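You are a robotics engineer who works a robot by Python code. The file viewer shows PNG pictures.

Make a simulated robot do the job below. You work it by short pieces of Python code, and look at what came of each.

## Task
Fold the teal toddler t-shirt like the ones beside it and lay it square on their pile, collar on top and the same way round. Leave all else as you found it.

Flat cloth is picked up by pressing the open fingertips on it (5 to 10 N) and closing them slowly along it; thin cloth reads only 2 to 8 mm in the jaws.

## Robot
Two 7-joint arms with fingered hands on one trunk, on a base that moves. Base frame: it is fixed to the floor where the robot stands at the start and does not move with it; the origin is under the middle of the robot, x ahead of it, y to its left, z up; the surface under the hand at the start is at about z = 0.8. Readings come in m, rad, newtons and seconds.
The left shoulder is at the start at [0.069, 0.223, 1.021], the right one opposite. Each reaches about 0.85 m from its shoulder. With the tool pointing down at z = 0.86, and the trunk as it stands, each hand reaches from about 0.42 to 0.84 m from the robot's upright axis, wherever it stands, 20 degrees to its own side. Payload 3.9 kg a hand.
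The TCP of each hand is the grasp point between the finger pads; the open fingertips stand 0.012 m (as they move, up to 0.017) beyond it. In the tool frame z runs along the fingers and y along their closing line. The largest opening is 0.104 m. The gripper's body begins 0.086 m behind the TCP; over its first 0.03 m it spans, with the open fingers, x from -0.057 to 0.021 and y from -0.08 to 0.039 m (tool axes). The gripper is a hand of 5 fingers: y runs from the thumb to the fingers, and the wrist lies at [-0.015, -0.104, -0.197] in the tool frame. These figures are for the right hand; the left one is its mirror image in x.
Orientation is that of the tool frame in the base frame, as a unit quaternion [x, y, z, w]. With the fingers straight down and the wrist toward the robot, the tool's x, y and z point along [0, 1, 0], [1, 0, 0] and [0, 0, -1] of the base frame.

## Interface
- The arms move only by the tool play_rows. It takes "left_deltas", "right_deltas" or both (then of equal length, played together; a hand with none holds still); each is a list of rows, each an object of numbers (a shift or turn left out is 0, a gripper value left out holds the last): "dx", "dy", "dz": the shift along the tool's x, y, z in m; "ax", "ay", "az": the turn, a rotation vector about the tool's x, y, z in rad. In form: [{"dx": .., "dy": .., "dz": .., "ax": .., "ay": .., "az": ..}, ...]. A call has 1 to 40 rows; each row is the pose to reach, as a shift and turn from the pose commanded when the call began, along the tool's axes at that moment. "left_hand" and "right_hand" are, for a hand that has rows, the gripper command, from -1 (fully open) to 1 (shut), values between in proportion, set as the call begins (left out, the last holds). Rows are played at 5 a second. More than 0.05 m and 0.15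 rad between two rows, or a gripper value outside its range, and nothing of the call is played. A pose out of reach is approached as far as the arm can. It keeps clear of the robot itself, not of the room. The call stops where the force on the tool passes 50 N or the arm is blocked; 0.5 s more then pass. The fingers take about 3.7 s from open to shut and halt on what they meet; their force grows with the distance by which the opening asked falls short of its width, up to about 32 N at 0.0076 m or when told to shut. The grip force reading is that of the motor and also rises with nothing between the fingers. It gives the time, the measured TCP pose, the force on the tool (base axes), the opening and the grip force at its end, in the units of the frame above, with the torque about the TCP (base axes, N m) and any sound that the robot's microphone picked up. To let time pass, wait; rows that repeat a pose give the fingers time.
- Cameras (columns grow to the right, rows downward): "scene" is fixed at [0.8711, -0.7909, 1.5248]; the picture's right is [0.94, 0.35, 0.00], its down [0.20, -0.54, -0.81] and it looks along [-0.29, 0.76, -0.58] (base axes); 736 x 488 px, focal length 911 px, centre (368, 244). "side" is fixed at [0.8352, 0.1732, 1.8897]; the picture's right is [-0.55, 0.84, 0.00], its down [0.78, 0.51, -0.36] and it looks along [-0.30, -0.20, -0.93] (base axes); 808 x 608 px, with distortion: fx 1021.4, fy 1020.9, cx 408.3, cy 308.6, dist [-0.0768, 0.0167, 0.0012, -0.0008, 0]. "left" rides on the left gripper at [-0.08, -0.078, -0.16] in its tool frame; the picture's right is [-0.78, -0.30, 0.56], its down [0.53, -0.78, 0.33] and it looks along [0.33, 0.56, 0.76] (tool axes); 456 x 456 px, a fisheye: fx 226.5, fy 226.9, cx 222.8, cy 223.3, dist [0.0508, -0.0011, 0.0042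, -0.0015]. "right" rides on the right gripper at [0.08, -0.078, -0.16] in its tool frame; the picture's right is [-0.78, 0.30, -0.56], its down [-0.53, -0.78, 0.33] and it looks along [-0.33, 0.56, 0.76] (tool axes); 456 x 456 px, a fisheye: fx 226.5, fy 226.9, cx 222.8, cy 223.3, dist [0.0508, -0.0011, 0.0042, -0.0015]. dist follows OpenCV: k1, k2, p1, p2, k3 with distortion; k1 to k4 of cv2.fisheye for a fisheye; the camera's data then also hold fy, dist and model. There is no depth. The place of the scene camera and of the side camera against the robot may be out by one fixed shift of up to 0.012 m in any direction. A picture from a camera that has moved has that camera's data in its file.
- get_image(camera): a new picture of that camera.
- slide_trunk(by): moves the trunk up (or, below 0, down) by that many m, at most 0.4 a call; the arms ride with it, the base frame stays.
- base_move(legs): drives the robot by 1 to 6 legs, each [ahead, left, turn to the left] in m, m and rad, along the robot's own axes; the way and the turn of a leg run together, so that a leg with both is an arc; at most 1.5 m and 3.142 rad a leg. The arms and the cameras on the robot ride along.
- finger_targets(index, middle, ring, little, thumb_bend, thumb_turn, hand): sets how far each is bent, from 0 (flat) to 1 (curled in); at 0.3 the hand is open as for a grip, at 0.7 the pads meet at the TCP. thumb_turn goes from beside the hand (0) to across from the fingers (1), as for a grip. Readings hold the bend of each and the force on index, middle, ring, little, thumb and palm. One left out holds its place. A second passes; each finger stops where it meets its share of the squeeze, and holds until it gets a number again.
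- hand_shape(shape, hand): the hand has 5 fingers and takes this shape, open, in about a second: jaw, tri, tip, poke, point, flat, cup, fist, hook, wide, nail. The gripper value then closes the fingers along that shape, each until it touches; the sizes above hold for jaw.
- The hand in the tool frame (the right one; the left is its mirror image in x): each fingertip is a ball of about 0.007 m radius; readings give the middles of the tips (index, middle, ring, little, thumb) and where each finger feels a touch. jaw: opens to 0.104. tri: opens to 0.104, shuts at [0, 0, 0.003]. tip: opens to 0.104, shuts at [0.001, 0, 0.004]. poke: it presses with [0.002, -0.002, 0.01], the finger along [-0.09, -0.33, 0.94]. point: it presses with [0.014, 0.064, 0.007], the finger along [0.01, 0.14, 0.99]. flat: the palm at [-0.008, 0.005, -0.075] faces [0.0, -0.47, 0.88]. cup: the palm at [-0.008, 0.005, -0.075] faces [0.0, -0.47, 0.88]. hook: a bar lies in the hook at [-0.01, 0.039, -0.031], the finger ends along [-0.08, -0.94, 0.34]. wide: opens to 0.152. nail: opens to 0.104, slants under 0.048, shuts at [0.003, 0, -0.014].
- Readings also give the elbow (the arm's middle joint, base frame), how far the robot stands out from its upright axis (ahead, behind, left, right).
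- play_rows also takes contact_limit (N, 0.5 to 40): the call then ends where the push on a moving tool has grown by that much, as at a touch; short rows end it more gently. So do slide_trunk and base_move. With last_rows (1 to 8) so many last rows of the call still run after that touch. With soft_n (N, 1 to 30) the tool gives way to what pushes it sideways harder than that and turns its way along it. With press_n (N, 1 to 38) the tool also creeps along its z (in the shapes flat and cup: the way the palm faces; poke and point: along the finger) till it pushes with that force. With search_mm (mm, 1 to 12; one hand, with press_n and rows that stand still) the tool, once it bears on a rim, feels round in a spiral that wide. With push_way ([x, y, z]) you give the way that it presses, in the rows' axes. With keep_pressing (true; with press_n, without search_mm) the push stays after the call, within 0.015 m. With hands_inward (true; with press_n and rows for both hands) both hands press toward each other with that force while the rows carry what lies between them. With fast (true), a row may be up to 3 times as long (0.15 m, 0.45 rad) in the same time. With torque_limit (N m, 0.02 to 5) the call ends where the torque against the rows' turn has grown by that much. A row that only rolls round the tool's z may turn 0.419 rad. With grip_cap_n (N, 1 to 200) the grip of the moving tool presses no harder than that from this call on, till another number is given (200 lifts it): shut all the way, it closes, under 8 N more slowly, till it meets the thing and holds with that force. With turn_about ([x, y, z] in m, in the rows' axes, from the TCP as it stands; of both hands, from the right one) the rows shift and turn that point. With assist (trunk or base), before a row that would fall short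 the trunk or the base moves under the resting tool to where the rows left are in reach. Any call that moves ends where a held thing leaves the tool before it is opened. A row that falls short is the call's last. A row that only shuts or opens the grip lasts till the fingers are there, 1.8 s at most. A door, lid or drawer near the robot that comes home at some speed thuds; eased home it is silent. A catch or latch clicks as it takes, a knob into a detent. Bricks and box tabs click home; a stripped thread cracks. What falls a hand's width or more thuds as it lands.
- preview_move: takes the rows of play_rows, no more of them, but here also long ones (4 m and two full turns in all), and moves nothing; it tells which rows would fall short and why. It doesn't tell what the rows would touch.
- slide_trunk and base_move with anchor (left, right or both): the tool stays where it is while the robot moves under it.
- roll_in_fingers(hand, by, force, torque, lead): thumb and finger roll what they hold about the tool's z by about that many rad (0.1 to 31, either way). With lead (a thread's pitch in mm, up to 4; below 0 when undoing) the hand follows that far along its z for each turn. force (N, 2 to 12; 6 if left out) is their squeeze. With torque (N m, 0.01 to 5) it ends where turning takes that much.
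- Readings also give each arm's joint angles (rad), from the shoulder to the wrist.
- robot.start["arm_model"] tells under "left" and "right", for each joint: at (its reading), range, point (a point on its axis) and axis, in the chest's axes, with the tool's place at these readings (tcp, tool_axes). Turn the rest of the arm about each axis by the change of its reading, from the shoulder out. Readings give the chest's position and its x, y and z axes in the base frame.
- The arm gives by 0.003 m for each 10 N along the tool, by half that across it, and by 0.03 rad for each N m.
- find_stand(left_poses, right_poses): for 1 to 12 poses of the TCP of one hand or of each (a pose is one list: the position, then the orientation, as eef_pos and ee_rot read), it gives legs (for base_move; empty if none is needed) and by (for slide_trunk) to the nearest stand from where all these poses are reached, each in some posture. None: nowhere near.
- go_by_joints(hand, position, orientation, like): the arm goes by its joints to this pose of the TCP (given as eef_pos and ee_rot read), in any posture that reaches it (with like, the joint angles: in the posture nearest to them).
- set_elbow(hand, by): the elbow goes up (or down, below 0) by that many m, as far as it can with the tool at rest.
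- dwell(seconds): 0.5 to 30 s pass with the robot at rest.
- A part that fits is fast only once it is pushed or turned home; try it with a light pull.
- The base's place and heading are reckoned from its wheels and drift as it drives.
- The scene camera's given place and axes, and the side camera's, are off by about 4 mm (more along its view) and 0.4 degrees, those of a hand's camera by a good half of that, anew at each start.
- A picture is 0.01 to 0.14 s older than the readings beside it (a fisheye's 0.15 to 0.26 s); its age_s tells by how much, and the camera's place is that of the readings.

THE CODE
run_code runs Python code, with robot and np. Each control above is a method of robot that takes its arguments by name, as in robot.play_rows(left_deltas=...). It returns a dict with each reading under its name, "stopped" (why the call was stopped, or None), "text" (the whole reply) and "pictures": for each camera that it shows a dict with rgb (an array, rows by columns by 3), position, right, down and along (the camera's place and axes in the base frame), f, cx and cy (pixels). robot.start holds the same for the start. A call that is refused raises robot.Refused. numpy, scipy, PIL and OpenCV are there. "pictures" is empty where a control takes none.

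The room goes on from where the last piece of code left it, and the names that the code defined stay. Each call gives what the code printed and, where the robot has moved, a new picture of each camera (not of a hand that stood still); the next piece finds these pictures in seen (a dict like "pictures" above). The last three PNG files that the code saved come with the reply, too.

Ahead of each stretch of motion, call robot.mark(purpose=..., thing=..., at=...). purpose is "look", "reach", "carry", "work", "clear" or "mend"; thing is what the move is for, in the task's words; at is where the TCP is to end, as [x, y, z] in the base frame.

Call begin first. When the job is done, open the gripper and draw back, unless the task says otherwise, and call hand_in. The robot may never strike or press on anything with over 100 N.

Request:
begin()

```text
The code runs in /workdir/runs/start0.
time_s: 0.0
left_eef_pos: [0.5302, 0.2056, 0.9206]
left_ee_rot: [0.707, 0.708, -0.001, -0.001]
left_wrist_force: [0.0, 0.0, 0.0]
left_wrist_torque: [0.0, 0.0, 0.0]
left_opening: 0.1037
left_grip_force: 0.1
left_shape: jaw
left_bend: [0.3, 0.3, 0.3, 0.3, 0.3, 0.97]
left_finger forces: [0.1, 0.0, 0.1, 0.0, 0.0, 0.0]
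left_fingertips: [[-0.0061, 0.0587, 0.0032], [0.0112, 0.0587, 0.0038], [0.0276, 0.0601, -0.0007], [0.0428, 0.0568, -0.0194], [-0.0003, -0.0593, 0.0014]]
left_joint angles: [1.571, 0.853, -0.972, 2.026, 1.054, -1.7, 0.972]
left_elbow: [0.294, 0.459, 0.985]
right_eef_pos: [0.3944, -0.1886, 0.9495]
right_ee_rot: [0.708, 0.706, 0.001, 0.001]
right_wrist_force: [0.0, 0.0, 0.0]
right_wrist_torque: [0.0, 0.0, 0.0]
right_opening: 0.1037
right_grip_force: 0.0
right_shape: jaw
right_bend: [0.3, 0.3, 0.3, 0.3, 0.3, 0.97]
right_finger forces: [0.0, 0.1, 0.0, 0.1, 0.1, 0.0]
right_fingertips: [[0.0066, 0.0585, 0.0032], [-0.0116, 0.0593, 0.0044], [-0.0269, 0.0586, -0.0005], [-0.0427, 0.057, -0.0189], [0.0004, -0.0591, 0.0021]]
right_joint angles: [1.759, 0.958, -0.963, 2.449, 1.354, -1.871, 1.346]
right_elbow: [0.271, -0.482, 1.029]
trunk travel left (down, up): [-0.149, 0.242]
robot x, y, heading: [0.0033, 0.0017, 0.001]
stands out: [0.61, 0.43, 0.54, 0.56]
chest position: [0.032, -0.0, 1.0289]
chest axes: [[0.978, 0.0, -0.2087], [0.0, 1.0, 0.0], [0.2087, 0.0, 0.978]]
at 0 s; pictures: scene, right, left, side
```

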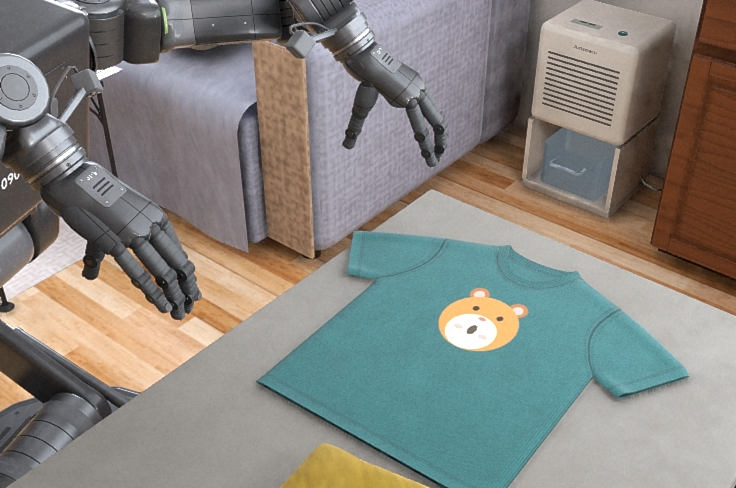

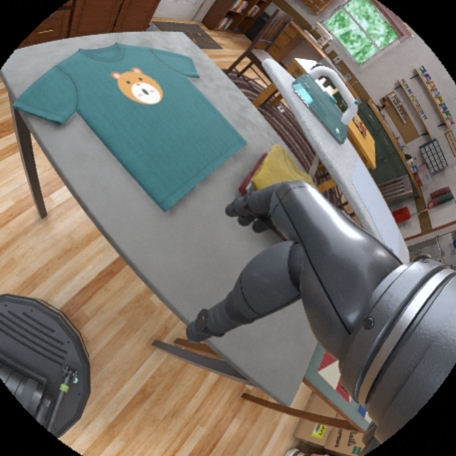

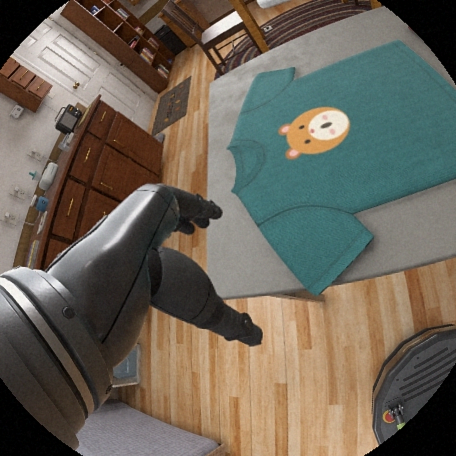

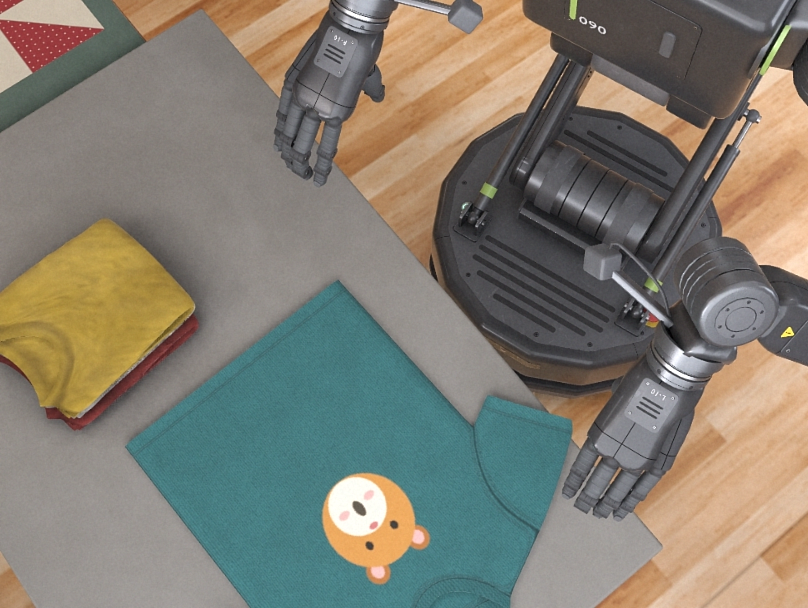

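```python
import cv2, numpy as np
from PIL import Image
print(robot.start.keys())
P=robot.start['pictures']
for k,v in P.items():
    print(k,{a:(b if a!='rgb' else b.shape) for a,b in v.items()})
print(robot.start['arm_model'])
print([m for m in dir(robot) if not m.startswith('_')])
```

```text
dict_keys(['stopped', 'text', 'time_s', 'left_eef_pos', 'left_ee_rot', 'left_wrist_force', 'left_wrist_torque', 'left_opening', 'left_grip_force', 'left_shape', 'left_bend', 'left_finger forces', 'left_fingertips', 'left_joint angles', 'left_elbow', 'right_eef_pos', 'right_ee_rot', 'right_wrist_force', 'right_wrist_torque', 'right_opening', 'right_grip_force', 'right_shape', 'right_bend', 'right_finger forces', 'right_fingertips', 'right_joint angles', 'right_elbow', 'trunk travel left (down, up)', 'robot x, y, heading', 'stands out', 'chest position', 'chest axes', 'pictures', 'arm_model'])
scene {'position': array([ 0.8711, -0.7909,  1.5248]), 'right': array([0.9365, 0.3507, 0.    ]), 'down': array([ 0.2034, -0.5432, -0.8146]), 'along': array([-0.2857,  0.7629, -0.58  ]), 'f': 910.6, 'cx': 368.0, 'cy': 244.0, 'age_s': 0.086, 'rgb': (488, 736, 3)}
right {'position': array([ 0.3162, -0.1073,  1.1087]), 'right': array([ 0.2923, -0.7776,  0.5567]), 'down': array([-0.7784, -0.5316, -0.3339]), 'along': array([ 0.5555, -0.3357, -0.7607]), 'f': 226.5, 'cx': 222.8, 'cy': 223.3, 'fy': 226.9, 'dist': array([ 0.0508, -0.0011,  0.0042, -0.0015]), 'model': 'fisheye', 'age_s': 0.222, 'rgb': (456, 456, 3)}
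left {'position': array([0.4518, 0.125 , 1.0802]), 'right': array([-0.2962, -0.7768, -0.5558]), 'down': array([-0.7788,  0.5333, -0.3304]), 'along': array([ 0.553 ,  0.335 , -0.7629]), 'f': 226.5, 'cx': 222.8, 'cy': 223.3, 'fy': 226.9, 'dist': array([ 0.0508, -0.0011,  0.0042, -0.0015]), 'model': 'fisheye', 'age_s': 0.195, 'rgb': (456, 456, 3)}
side {'position': array([0.8352, 0.1732, 1.8897]), 'right': array([-0.5456,  0.838 ,  0.    ]), 'down': array([ 0.7808,  0.5084, -0.3631]), 'along': array([-0.3043, -0.1981, -0.9318]), 'f': 1021.4, 'cx': 408.3, 'cy': 308.6, 'fy': 1020.9, 'dist': array([-0.0768,  0.0167,  0.0012, -0.0008,  0.    ]), 'model': 'radial', 'age_s': 0.099, 'rgb': (608, 808, 3)}
{'left': {'at': [1.57045, 0.85416, -0.97128, 2.0258, 1.0547, -1.7003, 0.97267], 'range': [[-1.15192, 2.96706], [-0.40143, 2.56563], [-2.56563, 2.56563], [0.03491, 2.51327], [-2.86234, 2.86234], [-2.00713, 2.00713], [-3.00197, 3.00197]], 'point': [[0.0379, 0.1536, 0.0003], [0.0379, 0.2231, 0.0003], [0.1025, 0.2972, 0.0004], [0.2656, 0.4592, 0.012], [0.3089, 0.3888, 0.066], [0.3644, 0.2205, 0.1703], [0.4059, 0.2205, 0.1343]], 'axis': [[0.0, -1.0, 0.0], [-0.0016, 0.0, 1.0], [-0.6569, -0.754, -0.001], [0.4267, -0.3706, -0.825], [-0.2697, 0.8185, -0.5072], [-0.5403, -0.5647, -0.6239], [-0.7555, -0.0009, 0.6551]], 'slides': [False, False, False, False, False, False, False], 'tcp': [0.5078, 0.2056, -0.0007], 'tool_axes': [[-0.0019, 1.0, -0.0008], [0.9779, 0.002, 0.2092], [0.2092, -0.0004, -0.9779]]}, 'right': {'at': [1.76016, 0.95836, -0.9636, 2.44852, 1.35472, -1.87082, 1.34582], 'range': [[-1.15192, 2.96706], [-0.40143, 2.56563], [-2.56563, 2.56563], [0.03491, 2.51327], [-2.86234, 2.86234], [-2.00713, 2.00713], [-3.00197, 3.00197]], 'point': [[0.0379, -0.1535, 0.0003], [0.0379, -0.223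, 0.0003], [0.0934, -0.3035, 0.0111], [0.2338, -0.4817, 0.0499], [0.2416, -0.3947, 0.0963], [0.2248, -0.2033, 0.1694], [0.2665, -0.2034, 0.1335]], 'axis': [[0.0, -1.0, 0.0], [0.1901, 0.0, -0.9818], [0.5644, -0.8183, 0.1093], [-0.6145, -0.328, 0.7175], [-0.0819, 0.9311, 0.3555], [0.6347, -0.2263, 0.7389], [0.7583, -0.0017, -0.6519]], 'slides': [False, False, False, False, False, False, False], 'tcp': [0.3689, -0.1886, -0.001], 'tool_axes': [[0.0034, 1.0, 0.0014], [0.977, -0.0037, 0.2133], [0.2133, 0.0006, -0.977]]}}
['Refused', 'start']
at 0 s; pictures: none, as the robot has not moved
```

```python
from scipy.spatial.transform import Rotation as Rot, Slerp
def proj(c,pts):
    pts=np.atleast_2d(np.asarray(pts,float))
    d=pts-np.array(c['position'])
    X=d@np.array(c['right']);Y=d@np.array(c['down']);Z=d@np.array(c['along'])
    fx=c['f'];fy=c.get('fy',fx);m=c.get('model')
    if m=='fisheye':
        r=np.hypot(X,Y);th=np.arctan2(r,Z);k=c['dist']
        td=th*(1+k[0]*th**2+k[1]*th**4+k[2]*th**6+k[3]*th**8)
        s=td/np.maximum(r,1e-9);x=X*s;y=Y*s
    else:
        x=X/Z;y=Y/Z
        if m=='radial':
            k1,k2,p1,p2,k3=c['dist'];r2=x*x+y*y;g=1+k1*r2+k2*r2**2+k3*r2**3
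            x,y=x*g+2*p1*x*y+p2*(r2+2*x*x),y*g+p1*(r2+2*y*y)+2*p2*x*y
    return np.stack([fx*x+c['cx'],fy*y+c['cy']],-1)
def ray(c,u,v):
    fx=c['f'];fy=c.get('fy',fx);m=c.get('model')
    x=(u-c['cx'])/fx;y=(v-c['cy'])/fy
    if m=='fisheye':
        td=np.hypot(x,y);th=td;k=c['dist']
        for i in range(30): th=td/(1+k[0]*th**2+k[1]*th**4+k[2]*th**6+k[3]*th**8)
        d=np.array([x/max(td,1e-9)*np.sin(th),y/max(td,1e-9)*np.sin(th),np.cos(th)])
    else:
        if m=='radial':
            K=np.array([[fx,0,c['cx']],[0,fy,c['cy']],[0,0,1]])
            x,y=cv2.undistortPoints(np.array([[[u,v]]],float),K,np.array(c['dist'],float))[0,0]
        d=np.array([x,y,1.])
    d=d[0]*np.array(c['right'])+d[1]*np.array(c['down'])+d[2]*np.array(c['along'])
    return d/np.linalg.norm(d)
def onz(c,u,v,z=0.8):
    d=ray(c,u,v);p=np.array(c['position']);return p+d*(z-p[2])/d[2]
def tri(*obs):
    A=np.zeros((3,3));b=np.zeros(3);L=[]
    for c,u,v in obs:
        d=ray(c,u,v);M=np.eye(3)-np.outer(d,d);A+=M;b+=M@np.array(c['position']);L.append((M,np.array(c['position'])))
    p=np.linalg.solve(A,b)
    return p.round(4),[round(float(np.linalg.norm(M@(p-o))),4) for M,o in L]
def top(c,z=0.8,xr=(0.3,1.05),yr=(-0.55,0.5),s=1000,grid=0.05):
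    # picture up = +x, picture right = -y
    xs=np.arange(xr[1],xr[0],-1/s);ys=np.arange(yr[1],yr[0],-1/s)
    Y,X=np.meshgrid(ys,xs);pts=np.stack([X.ravel(),Y.ravel(),np.full(X.size,z)],-1)
    uv=proj(c,pts).reshape(X.shape+(2,)).astype(np.float32)
    im=cv2.remap(np.ascontiguousarray(c['rgb']),uv[...,0],uv[...,1],cv2.INTER_CUBIC)
    if grid:
        ov=im.copy()
        for x in np.arange(np.ceil(xr[0]/grid)*grid,xr[1],grid):
            r=int(round((xr[1]-x)*s));cv2.line(ov,(0,r),(im.shape[1],r),(255,255,255),1)
        for y in np.arange(np.ceil(yr[0]/grid)*grid,yr[1],grid):
            q=int(round((yr[1]-y)*s));cv2.line(ov,(q,0),(q,im.shape[0]),(255,255,255),1)
        im=cv2.addWeighted(im,0.75,ov,0.25,0)
        for x in np.arange(np.ceil(xr[0]/grid)*grid,xr[1],grid):
            r=int(round((xr[1]-x)*s));cv2.putText(im,'%.2f'%x,(2,r-2),0,0.4,(255,255,0),1)
        for y in np.arange(np.ceil(yr[0]/grid)*grid,yr[1],grid):
            q=int(round((yr[1]-y)*s));cv2.putText(im,'%.2f'%y,(q+2,12),0,0.4,(255,255,0),1)
    return im
def save(im,n): Image.fromarray(im).save(n)
def crop(c,u0,v0,u1,v1,k=3):
    return cv2.resize(np.ascontiguousarray(c['rgb'][v0:v1,u0:u1]),None,fx=k,fy=k,interpolation=cv2.INTER_CUBIC)
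S=P['side'];C=P['scene']
print('nose',tri((S,359,508),(C,471,329)))
print('hem near',tri((S,338,280),(C,257,381)))
print('sleeve near a',tri((S,488,396),(C,348,274)))
print('sleeve near b',tri((S,572,420),(C,354,232)))
print('table corner',tri((S,662,546),(C,431,190)))
print('pile corner',tri((S,195,306),(C,326,444)))
save(top(S),'a.png');save(top(C),'b.png');save(crop(S,0,200,230,450,4),'c.png')
```

```text
nose (array([0.699 , 0.0238, 0.8139]), [0.0021, 0.0021])
hem near (array([ 0.4969, -0.1429,  0.8116]), [0.0006, 0.0006])
sleeve near a (array([0.521 , 0.0734, 0.8132]), [0.0011, 0.0011])
sleeve near b (array([0.4942, 0.1644, 0.8134]), [0.0013, 0.0013])
table corner (array([0.5591, 0.3124, 0.8086]), [0.0017, 0.0017])
pile corner (array([ 0.6225, -0.2415,  0.8602]), [0.0003, 0.0003])
at 0 s; pictures: a.png, b.png, c.png
```

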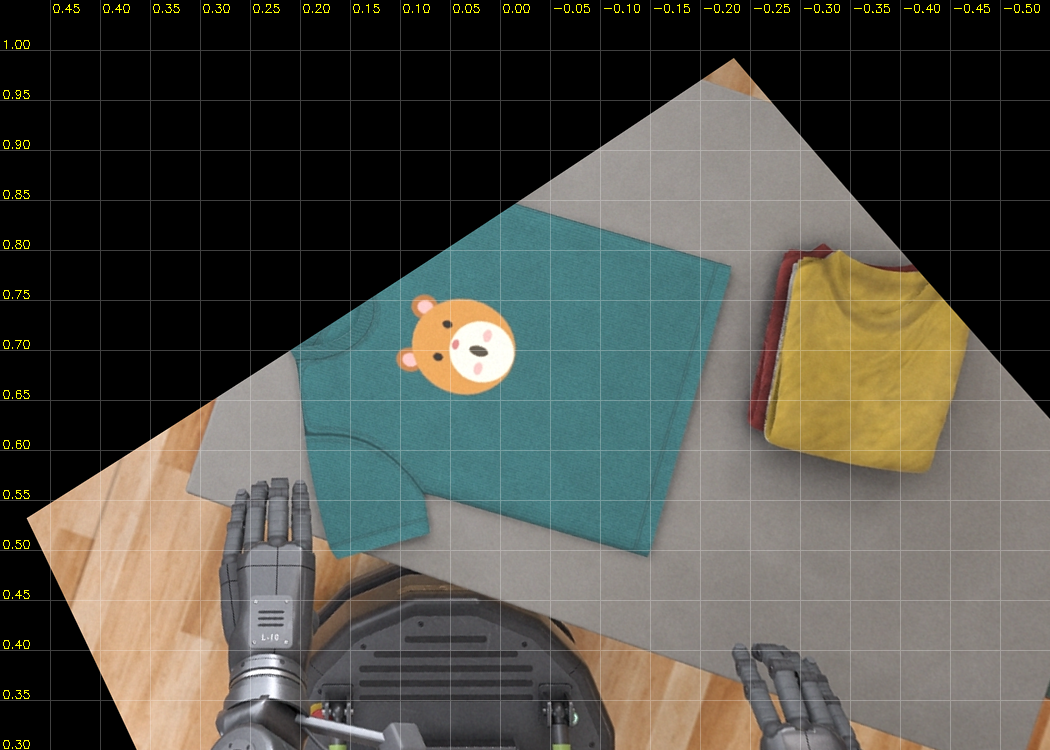

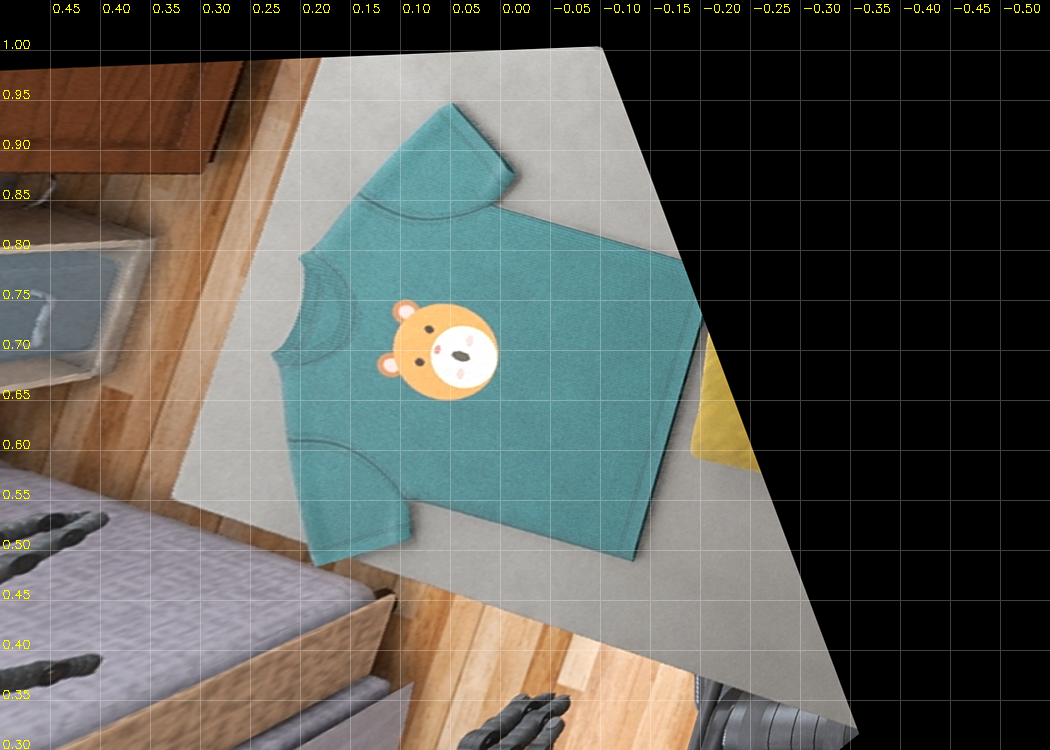

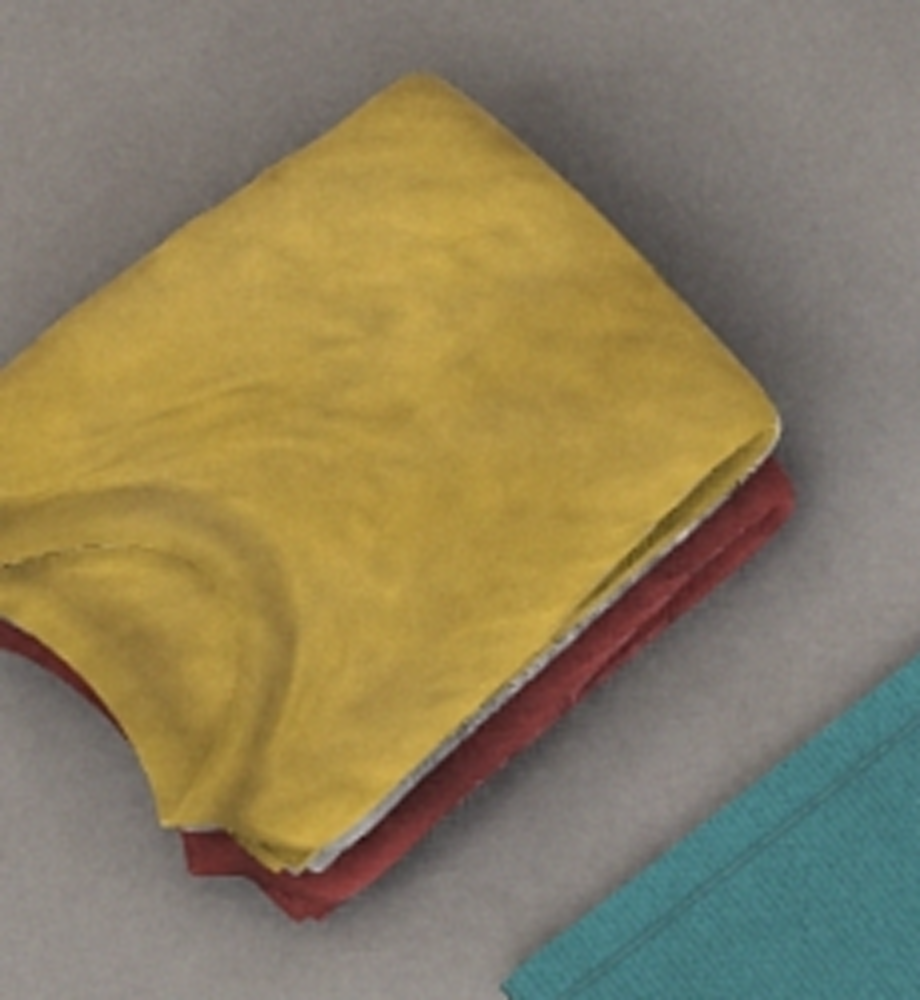

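```python
save(top(P['right'],z=0.805,xr=(0.1,1.1),yr=(-0.8,0.45),s=800),'a.png')
save(top(P['left'],z=0.805,xr=(0.3,1.1),yr=(-0.5,0.45)),'b.png')
save(crop(P['right'],210,120,340,250,7),'c.png')
```

```text
at 0 s; pictures: a.png, b.png, c.png
```

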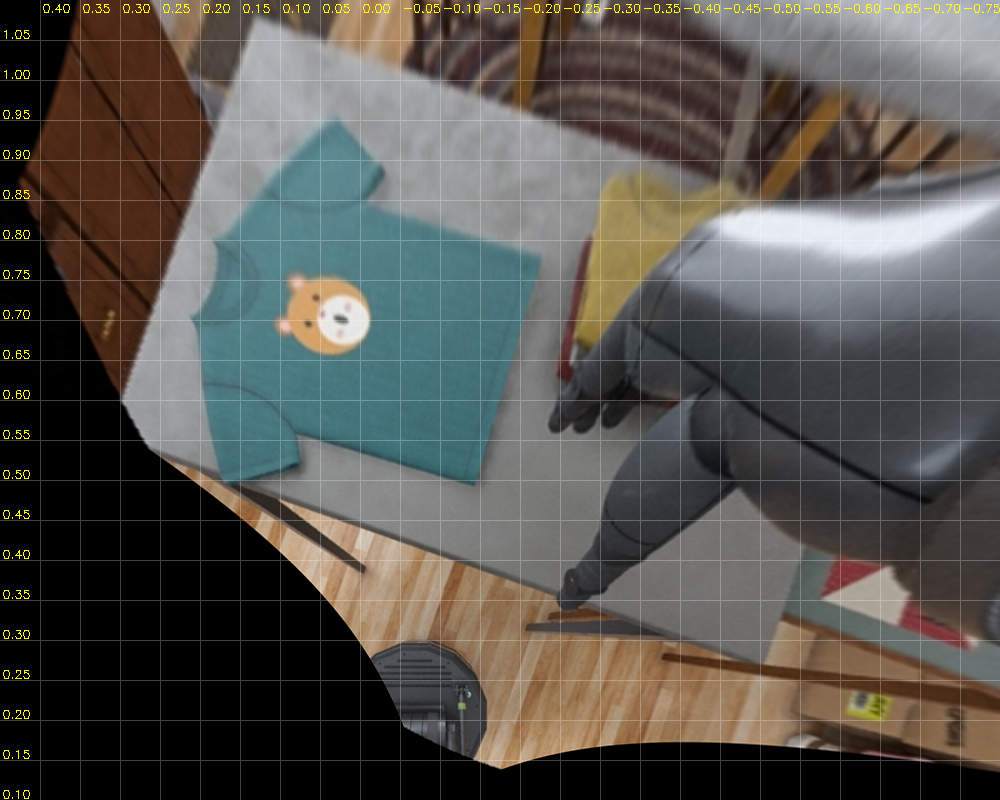

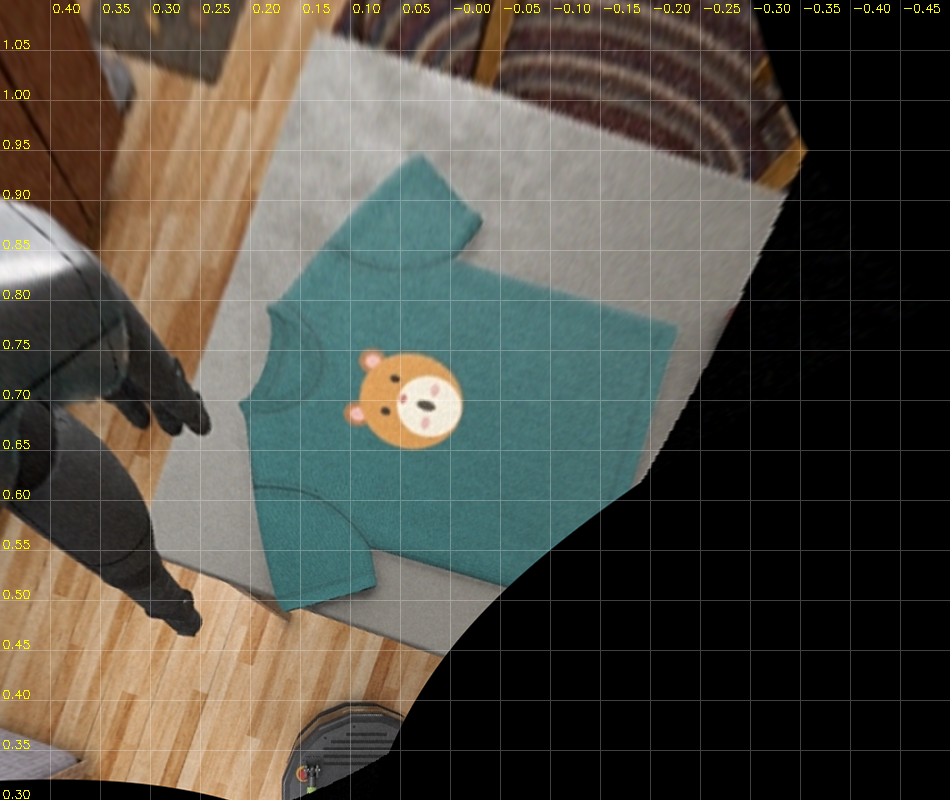

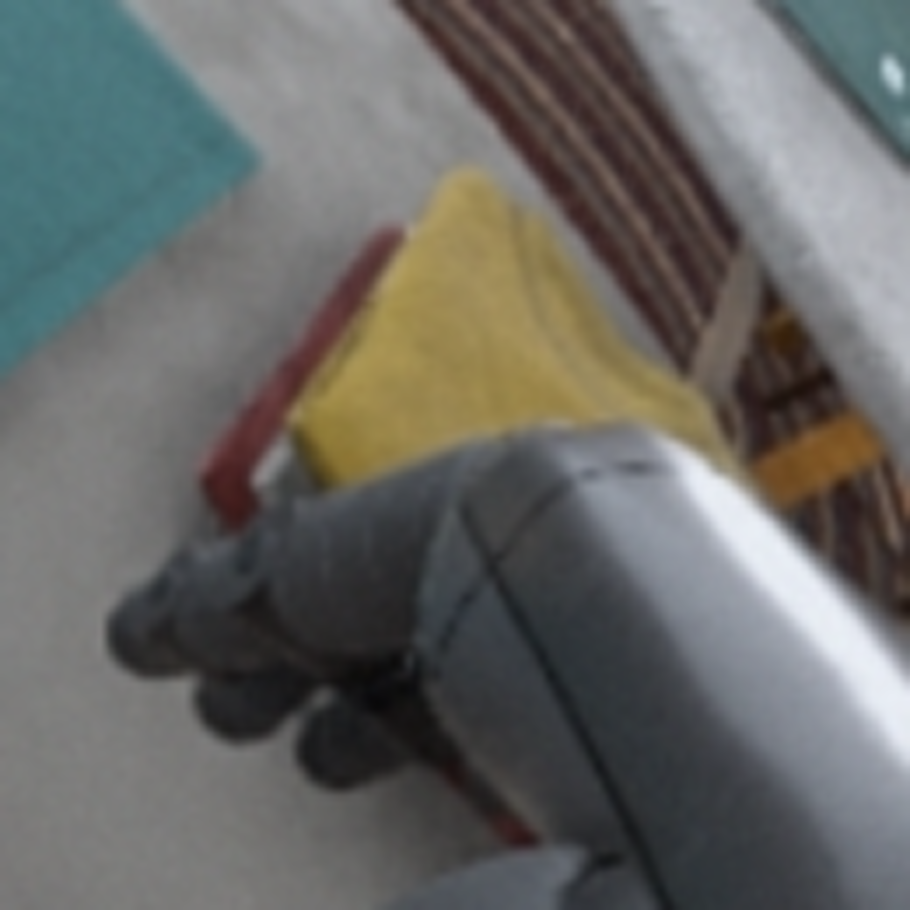

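```python
L=P['left'];R=P['right']
print('nose hands',tri((L,326,125),(R,146,93)))
print('floor sofa',onz(C,318,256,0),onz(C,250,250,0),onz(C,520,140,0))
print('dehum',onz(C,523,183,0),onz(C,610,216,0),'cab',onz(C,652,246,0))
print('table leg (right cam)',onz(R,44,217,0))
for n,uv in dict(a=(201,8),b=(662,546),c=(0,135),d=(0,560)).items(): print(n,onz(S,*uv,0.8086).round(3))
save(top(S,z=0.86,xr=(0.53,0.85),yr=(-0.5,-0.18),s=2500,grid=0.02),'a.png')
save(top(C,z=0.812,xr=(0.45,1.0),yr=(-0.28,0.3),s=1700,grid=0.05),'b.png')
save(top(S,z=0.812,xr=(0.45,1.0),yr=(-0.28,0.3),s=1700,grid=0.05),'c.png')
```

```text
nose hands (array([0.7007, 0.0214, 0.8008]), [0.0023, 0.0023])
floor sofa [0.00784185 1.11010922 0.        ] [-0.18573329  1.06864516  0.        ] [0.39325112 1.97548143 0.        ]
dehum [0.46506133 1.70186944 0.        ] [0.75275652 1.6072398  0.        ] cab [0.88898617 1.49210745 0.        ]
table leg (right cam) [0.57533138 0.26444461 0.        ]
a [ 0.278 -0.511  0.809]
b [0.561 0.313 0.809]
c [ 0.564 -0.605  0.809]
d [ 0.954 -0.262  0.809]
at 0 s; pictures: a.png, b.png, c.png
```

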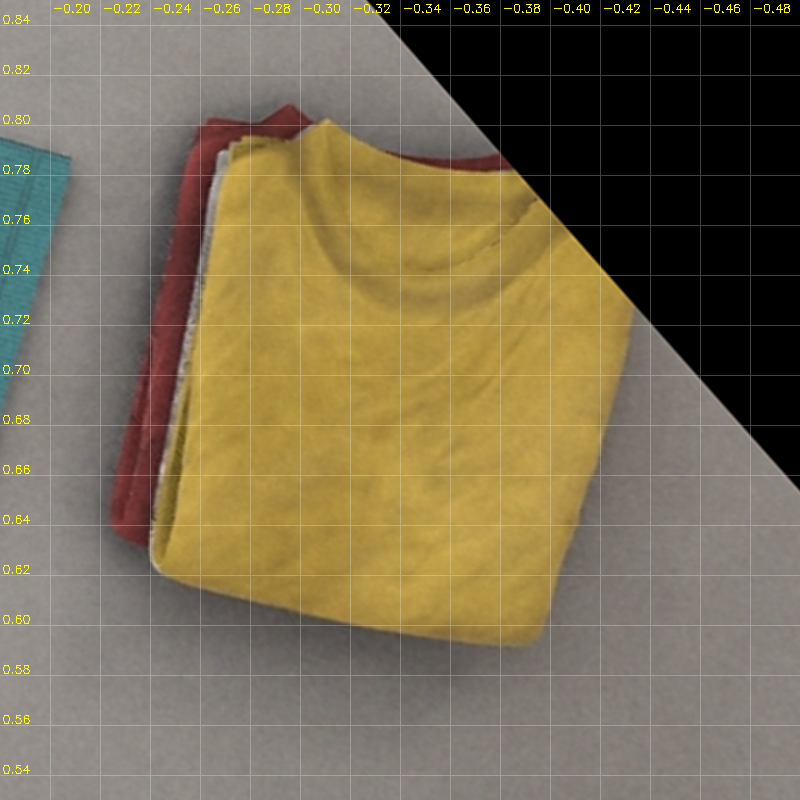

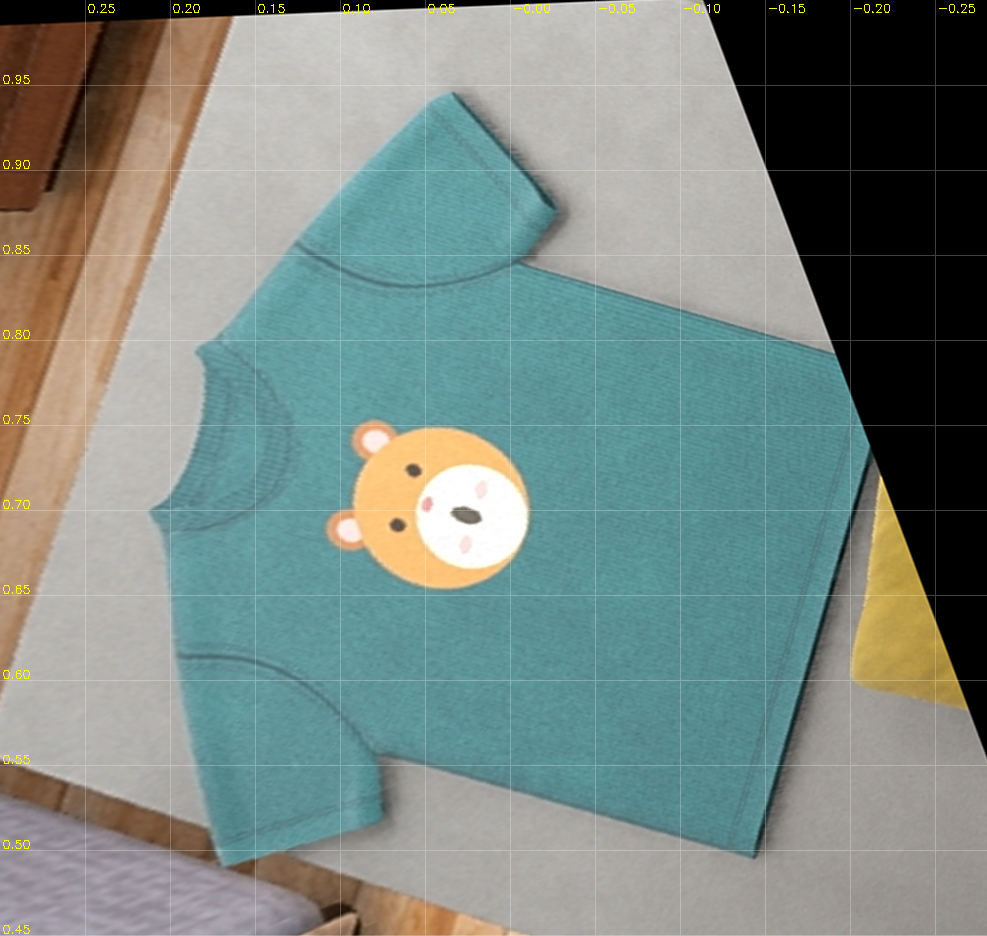

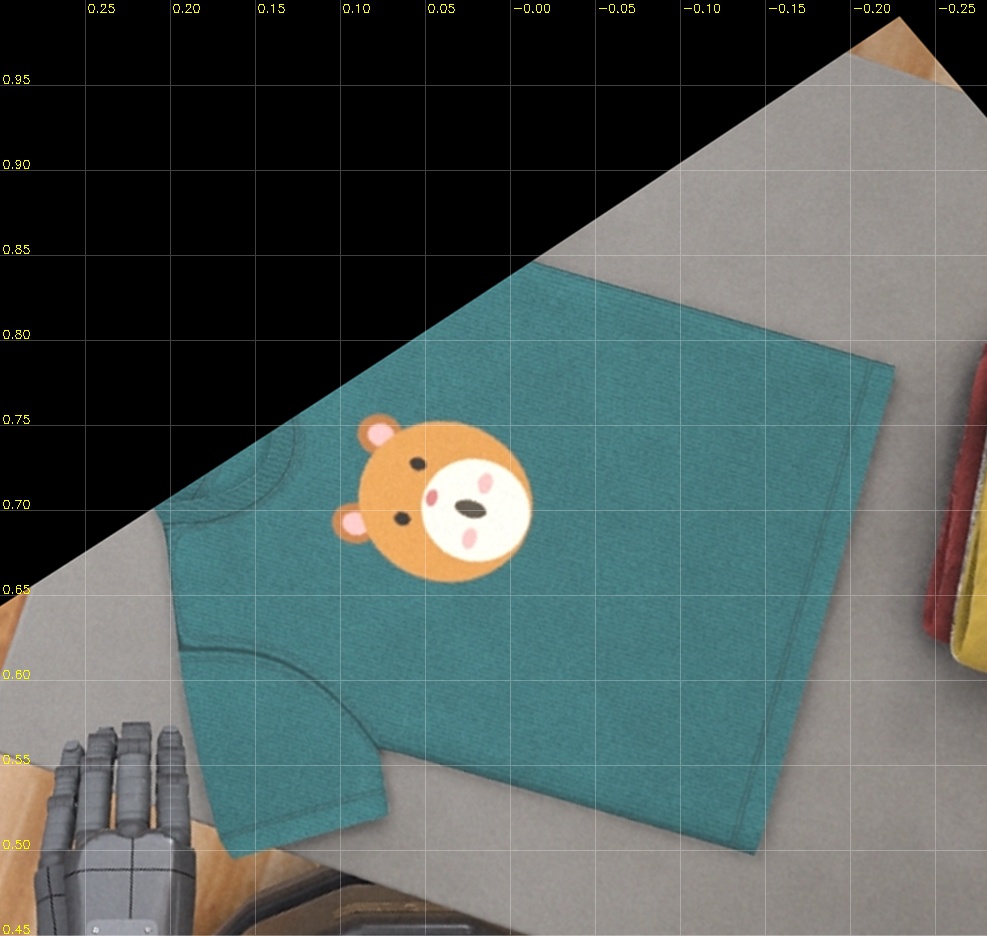

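```python
H=np.array([0.6405,-0.1855]); A0=np.radians(-15.45)
V=np.array([np.cos(A0),np.sin(A0)]);U=np.array([-np.sin(A0),np.cos(A0)])
def W(u,v,z): return np.r_[H+u*U+v*V,z]
def UV(p): d=np.array(p[:2])-H; return np.round([d@U,d@V,p[2]],4)
R0=Rot.from_matrix(np.array([[0,1,0],[1,0,0],[0,0,-1.]]).T)
def ori(yaw=0,tilt=0,roll=0):
    # yaw in deg from the shirt's across axis, tilt tips the fingers forward
    return Rot.from_euler('z',A0+np.radians(yaw))*Rot.from_euler('y',-np.radians(tilt))*Rot.from_euler('x',np.radians(roll))*R0
last=robot.start
def pose(h,r=None):
    r=r or last
    return np.array(r[h+'_eef_pos']),Rot.from_quat(r[h+'_ee_rot'])
def rows_of(h,poses):
    p0,r0=pose(h);out=[]
    for p,r in poses:
        d=r0.inv().apply(np.array(p)-p0);a=(r0.inv()*r).as_rotvec()
        out.append(dict(dx=float(d[0]),dy=float(d[1]),dz=float(d[2]),ax=float(a[0]),ay=float(a[1]),az=float(a[2])))
    return out
from scipy.interpolate import PchipInterpolator
def path(h,wps,n,ts=None,ease=0.5,start=None):
    wps=[start or pose(h)]+list(wps)
    ps=np.array([w[0] for w in wps]);rs=Rot.concatenate([w[1] for w in wps])
    if ts is None:
        d=np.linalg.norm(np.diff(ps,axis=0),axis=1)+1e-4;ts=np.r_[0,np.cumsum(d)]/d.sum()
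    t=np.arange(1,n+1)/n;t=np.clip((1-ease)*t+ease*(0.5-0.5*np.cos(np.pi*t)),0,1)
    ts=np.array(ts,float);ts[-1]=1
    pp=PchipInterpolator(ts,ps)(t);rr=Slerp(ts,rs)(t)
    return [(pp[i],rr[i]) for i in range(n)]
def show(r):
    print('t',r['time_s'],'stopped',r['stopped'])
    for h in('left','right'):
        if h+'_eef_pos' in r:
            print(h,'uvz',UV(r[h+'_eef_pos']),'F',r.get(h+'_wrist_force'),'open',r.get(h+'_opening'),'grip',r.get(h+'_grip_force'),'ff',r.get(h+'_finger forces'),'q',r.get(h+'_joint angles'))
def upd(r):
    global last
    last={**last,**r};return r
def play(l=None,r=None,**kw):
    if l is not None: kw['left_deltas']=rows_of('left',l)
    if r is not None: kw['right_deltas']=rows_of('right',r)
    res=upd(robot.play_rows(**kw));show(res);return res
def prev(l=None,r=None):
    kw={}
    if l is not None: kw['left_deltas']=rows_of('left',l)
    if r is not None: kw['right_deltas']=rows_of('right',r)
    res=robot.preview_move(**kw);print(res['text']);return res
def gcmd(w): return float(1-2*w/0.104)
uL,uR=0.345,0.028
seq=[(-0.083,0.82,0),(-0.12,1.0,15),(-0.14,1.13,25),(0.02,0.96,15),(-0.14,0.83,35)]
prev([(W(uL,v,z),ori(0,t)) for v,z,t in seq],[(W(uR,v,z),ori(0,t)) for v,z,t in seq])
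def PZ(p,r): return [float(x) for x in list(p)+list(r.as_quat())]
print(robot.find_stand(left_poses=[PZ(W(0.19,-0.14,0.83),ori(60))],right_poses=[PZ(W(0.19,0.0,0.83),ori(120))]))
```

```text
every row is in reach
left fingertips at the last pose, as now bent (base frame): [[0.643, 0.165, 0.862], [0.648, 0.181, 0.862], [0.651, 0.198, 0.866], [0.643, 0.216, 0.88], [0.551, 0.197, 0.796]]
right fingertips at the last pose, as now bent (base frame): [[0.561, -0.129, 0.862], [0.558, -0.145, 0.862], [0.551, -0.161, 0.865], [0.535, -0.172, 0.879], [0.467, -0.109, 0.796]]
{'stopped': None, 'text': 'legs: [[0.15, 0.0, 0.0]]\nby: -0.1', 'legs': [[0.15, 0.0, 0.0]], 'by': -0.1, 'pictures': {}}
at 0 s; pictures: scene, side
```

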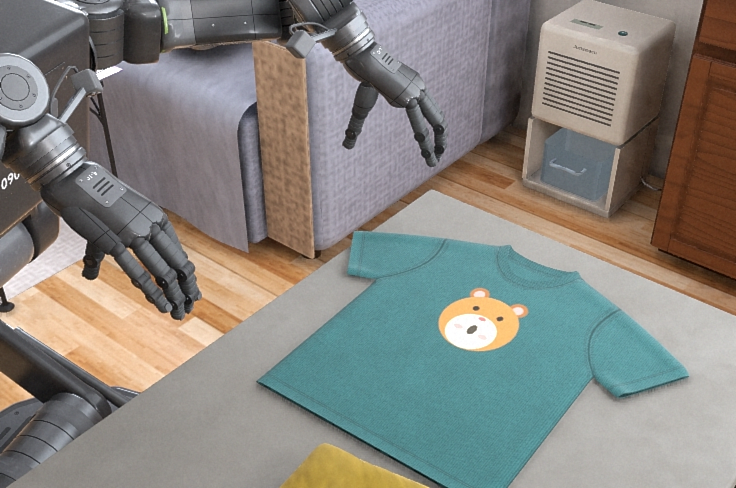

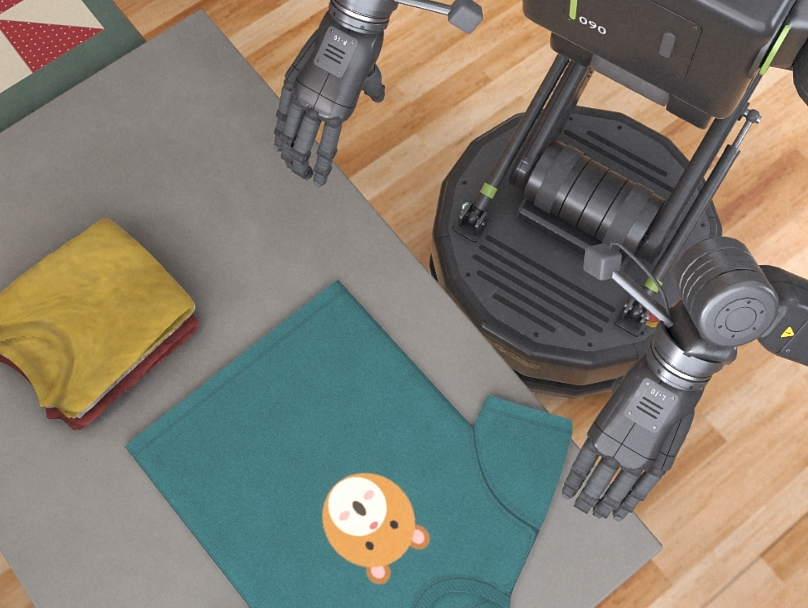

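```python
vF=-0.083
robot.mark(purpose="reach",thing="teal t-shirt, near fold line at shoulder and hem",at=W(uL,vF,0.82).tolist())
r=play(path('left',[(W(uL,vF-0.012,0.875),ori()),(W(uL,vF,0.838),ori())],11,ts=[0,0.68,1]),
       path('right',[(W(uR-0.005,vF-0.02,0.88),ori()),(W(uR,vF,0.838),ori())],11,ts=[0,0.68,1]),left_hand=gcmd(0.055),right_hand=gcmd(0.055))
print(r['text'])
def tips(h,r=None):
    r=r or last;p,q=pose(h,r);return p+q.apply(np.array(r[h+'_fingertips']))
def marks(c,pts,k=2,col=(255,0,0),box=None):
    im=cv2.resize(np.ascontiguousarray(c['rgb']),None,fx=k,fy=k,interpolation=cv2.INTER_CUBIC)
    for u,v in proj(c,pts): cv2.circle(im,(int((u+.5)*k),int((v+.5)*k)),3,col,-1)
    if box: im=im[box[1]*k:box[3]*k,box[0]*k:box[2]*k]
    return im
pc=r['pictures']
T=np.vstack([tips('left'),tips('right')])
save(marks(pc['scene'],T,2,box=(200,100,600,450)),'a.png');save(marks(pc['side'],T,2,box=(200,200,650,608)),'b.png')
save(np.hstack([marks(pc['left'],tips('left')),marks(pc['right'],tips('right'))]),'c.png')
```

```text
t 3.4 stopped None
left uvz [ 0.3443 -0.0838  0.8394] F [-0.2, 0.1, 0.0] open 0.054 grip 0.0 ff [0.0, 0.0, 0.0, 0.1, 0.0, 0.0] q [1.473, 0.632, -1.045, 1.532, 0.979, -1.318, 0.513]
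right uvz [ 0.0277 -0.0835  0.8387] F [-0.3, 0.2, 0.3] open 0.054 grip 0.1 ff [0.1, 0.1, 0.1, 0.0, 0.2, 0.0] q [1.679, 0.63, -1.393, 1.881, 0.883, -1.644, 1.44]
time_s: 3.4
left_eef_pos: [0.6515, 0.1687, 0.8394]
left_ee_rot: [0.794, 0.607, 0.001, 0.003]
left_wrist_force: [-0.2, 0.1, 0.0]
left_wrist_torque: [-0.01, -0.02, 0.01]
left_opening: 0.054
left_grip_force: 0.0
left_shape: jaw
left_bend: [0.49, 0.49, 0.49, 0.49, 0.49, 1.0]
left_finger forces: [0.0, 0.0, 0.0, 0.1, 0.0, 0.0]
left_fingertips: [[-0.0058, 0.0361, 0.0041], [0.0112, 0.0356, 0.003], [0.0276, 0.0349, 0.0005], [0.0417, 0.0374, -0.0115], [-0.0007, -0.0351, 0.0027]]
left_joint angles: [1.473, 0.632, -1.045, 1.532, 0.979, -1.318, 0.513]
left_elbow: [0.334, 0.403, 0.948]
right_eef_pos: [0.5674, -0.1366, 0.8387]
right_ee_rot: [0.796, 0.605, -0.001, -0.001]
right_wrist_force: [-0.3, 0.2, 0.3]
right_wrist_torque: [-0.02, -0.01, -0.02]
right_opening: 0.054
right_grip_force: 0.1
right_shape: jaw
right_bend: [0.49, 0.49, 0.49, 0.49, 0.49, 1.0]
right_finger forces: [0.1, 0.1, 0.1, 0.0, 0.2, 0.0]
right_fingertips: [[0.006, 0.0353, 0.0048], [-0.0106, 0.0337, 0.0039], [-0.0269, 0.0346, -0.0001], [-0.0418, 0.0362, -0.012], [0.0005, -0.035, 0.003]]
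right_joint angles: [1.679, 0.63, -1.393, 1.881, 0.883, -1.644, 1.44]
right_elbow: [0.3439, -0.4, 0.997]
left joints allow a turn about the tool's z of: [1.571, -2.269]
right joints allow a turn about the tool's z of: [2.094, -3.84]
trunk travel left (down, up): [-0.149, 0.242]
robot x, y, heading: [0.0033, 0.0017, 0.001]
stands out: [0.72, 0.43, 0.48, 0.47]
chest position: [0.033, 0.0002, 1.029]
chest axes: [[0.9778, 0.0, -0.2095], [0.0, 1.0, -0.0002], [0.2095, 0.0002, 0.9778]]
Traceback (most recent call last):
  File "code6", line 16, in <module>
    save(marks(pc['scene'],T,2,box=(200,100,600,450)),'a.png');save(marks(pc['side'],T,2,box=(200,200,650,608)),'b.png')
               ~~^^^^^^^^^
KeyError: 'scene'
at 3 s; pictures: scene, right, left, side
```

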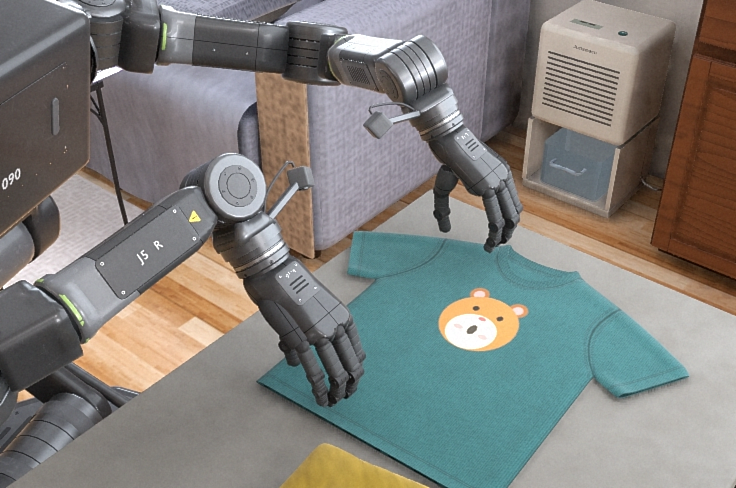

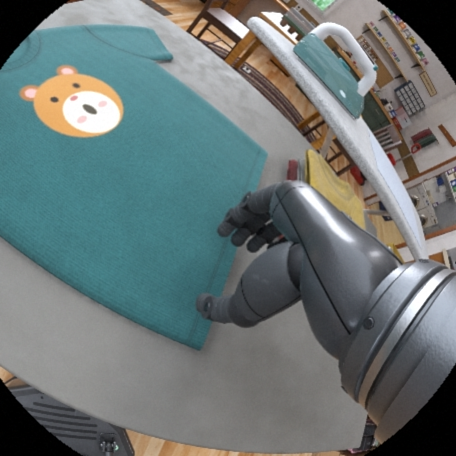

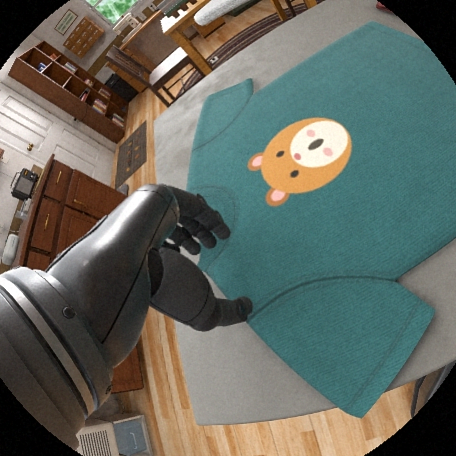

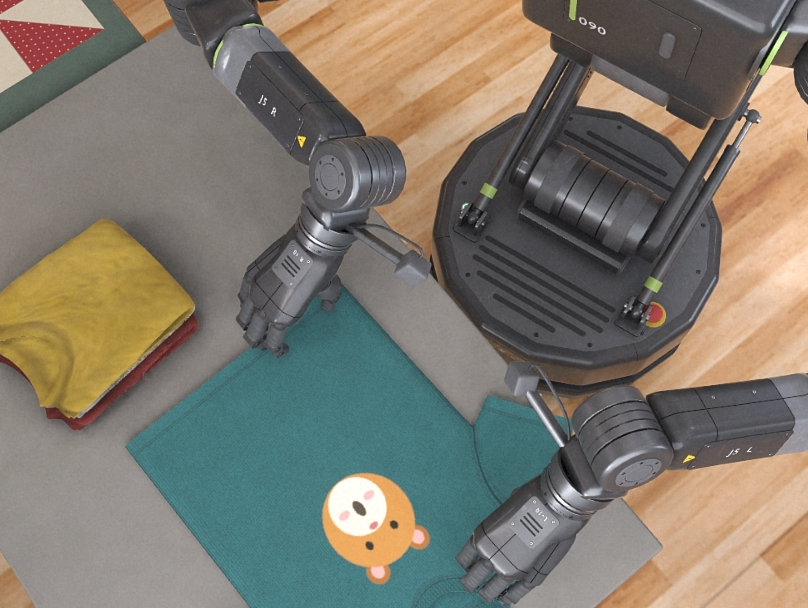

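```python
pc=seen
T=np.vstack([tips('left'),tips('right')])
def topuv(c,z=0.805,ur=(-0.05,0.45),vr=(-0.28,0.28),s=1600,grid=0.05,pts=None):
    vs=np.arange(vr[1],vr[0],-1/s);us=np.arange(ur[1],ur[0],-1/s)
    Uu,Vv=np.meshgrid(us,vs);xy=H+Uu.ravel()[:,None]*U+Vv.ravel()[:,None]*V
    uv=proj(c,np.c_[xy,np.full(len(xy),z)]).reshape(Uu.shape+(2,)).astype(np.float32)
    im=cv2.remap(np.ascontiguousarray(c['rgb']),uv[...,0],uv[...,1],cv2.INTER_CUBIC)
    ov=im.copy()
    gv=np.arange(np.ceil(vr[0]/grid)*grid,vr[1],grid);gu=np.arange(np.ceil(ur[0]/grid)*grid,ur[1],grid)
    for x in gv: r=int(round((vr[1]-x)*s));cv2.line(ov,(0,r),(im.shape[1],r),(255,255,255),1)
    for y in gu: q=int(round((ur[1]-y)*s));cv2.line(ov,(q,0),(q,im.shape[0]),(255,255,255),1)
    im=cv2.addWeighted(im,0.75,ov,0.25,0)
    for x in gv: cv2.putText(im,'%.2f'%x,(2,int(round((vr[1]-x)*s))-2),0,0.4,(255,255,0),1)
    for y in gu: cv2.putText(im,'%.2f'%y,(int(round((ur[1]-y)*s))+2,12),0,0.4,(255,255,0),1)
    if pts is not None:
        for p in pts:
            a=UV(p);cv2.circle(im,(int((ur[1]-a[0])*s),int((vr[1]-a[1])*s)),4,(255,0,0),-1)
    return im
print('nose',tri((pc['left'],317,144),(pc['right'],90,109)), tri((pc['left'],317,144),(L,326,125)), tri((pc['right'],90,109),(R,146,93)))
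print('hem',tri((pc['right'],201,350),(R,166,212)))
print('tip',tri((pc['left'],361,418),(L,320,296)))
save(np.hstack([topuv(pc['left'],pts=T),topuv(pc['right'],pts=T)]),'a.png')
save(marks(pc['scene'],T,3,box=(250,130,560,430)),'b.png');save(marks(pc['side'],T,3,box=(220,250,560,608)),'c.png')
```

```text
nose (array([0.6948, 0.0227, 0.8079]), [0.0031, 0.0031]) (array([0.6867, 0.0273, 0.8138]), [0.0003, 0.0003]) (array([0.7151, 0.0264, 0.7917]), [0.0013, 0.0013])
hem (array([ 0.4929, -0.1445,  0.8075]), [0.0002, 0.0002])
tip (array([0.4866, 0.1646, 0.807 ]), [0.0018, 0.0018])
at 3 s; pictures: a.png, b.png, c.png
```

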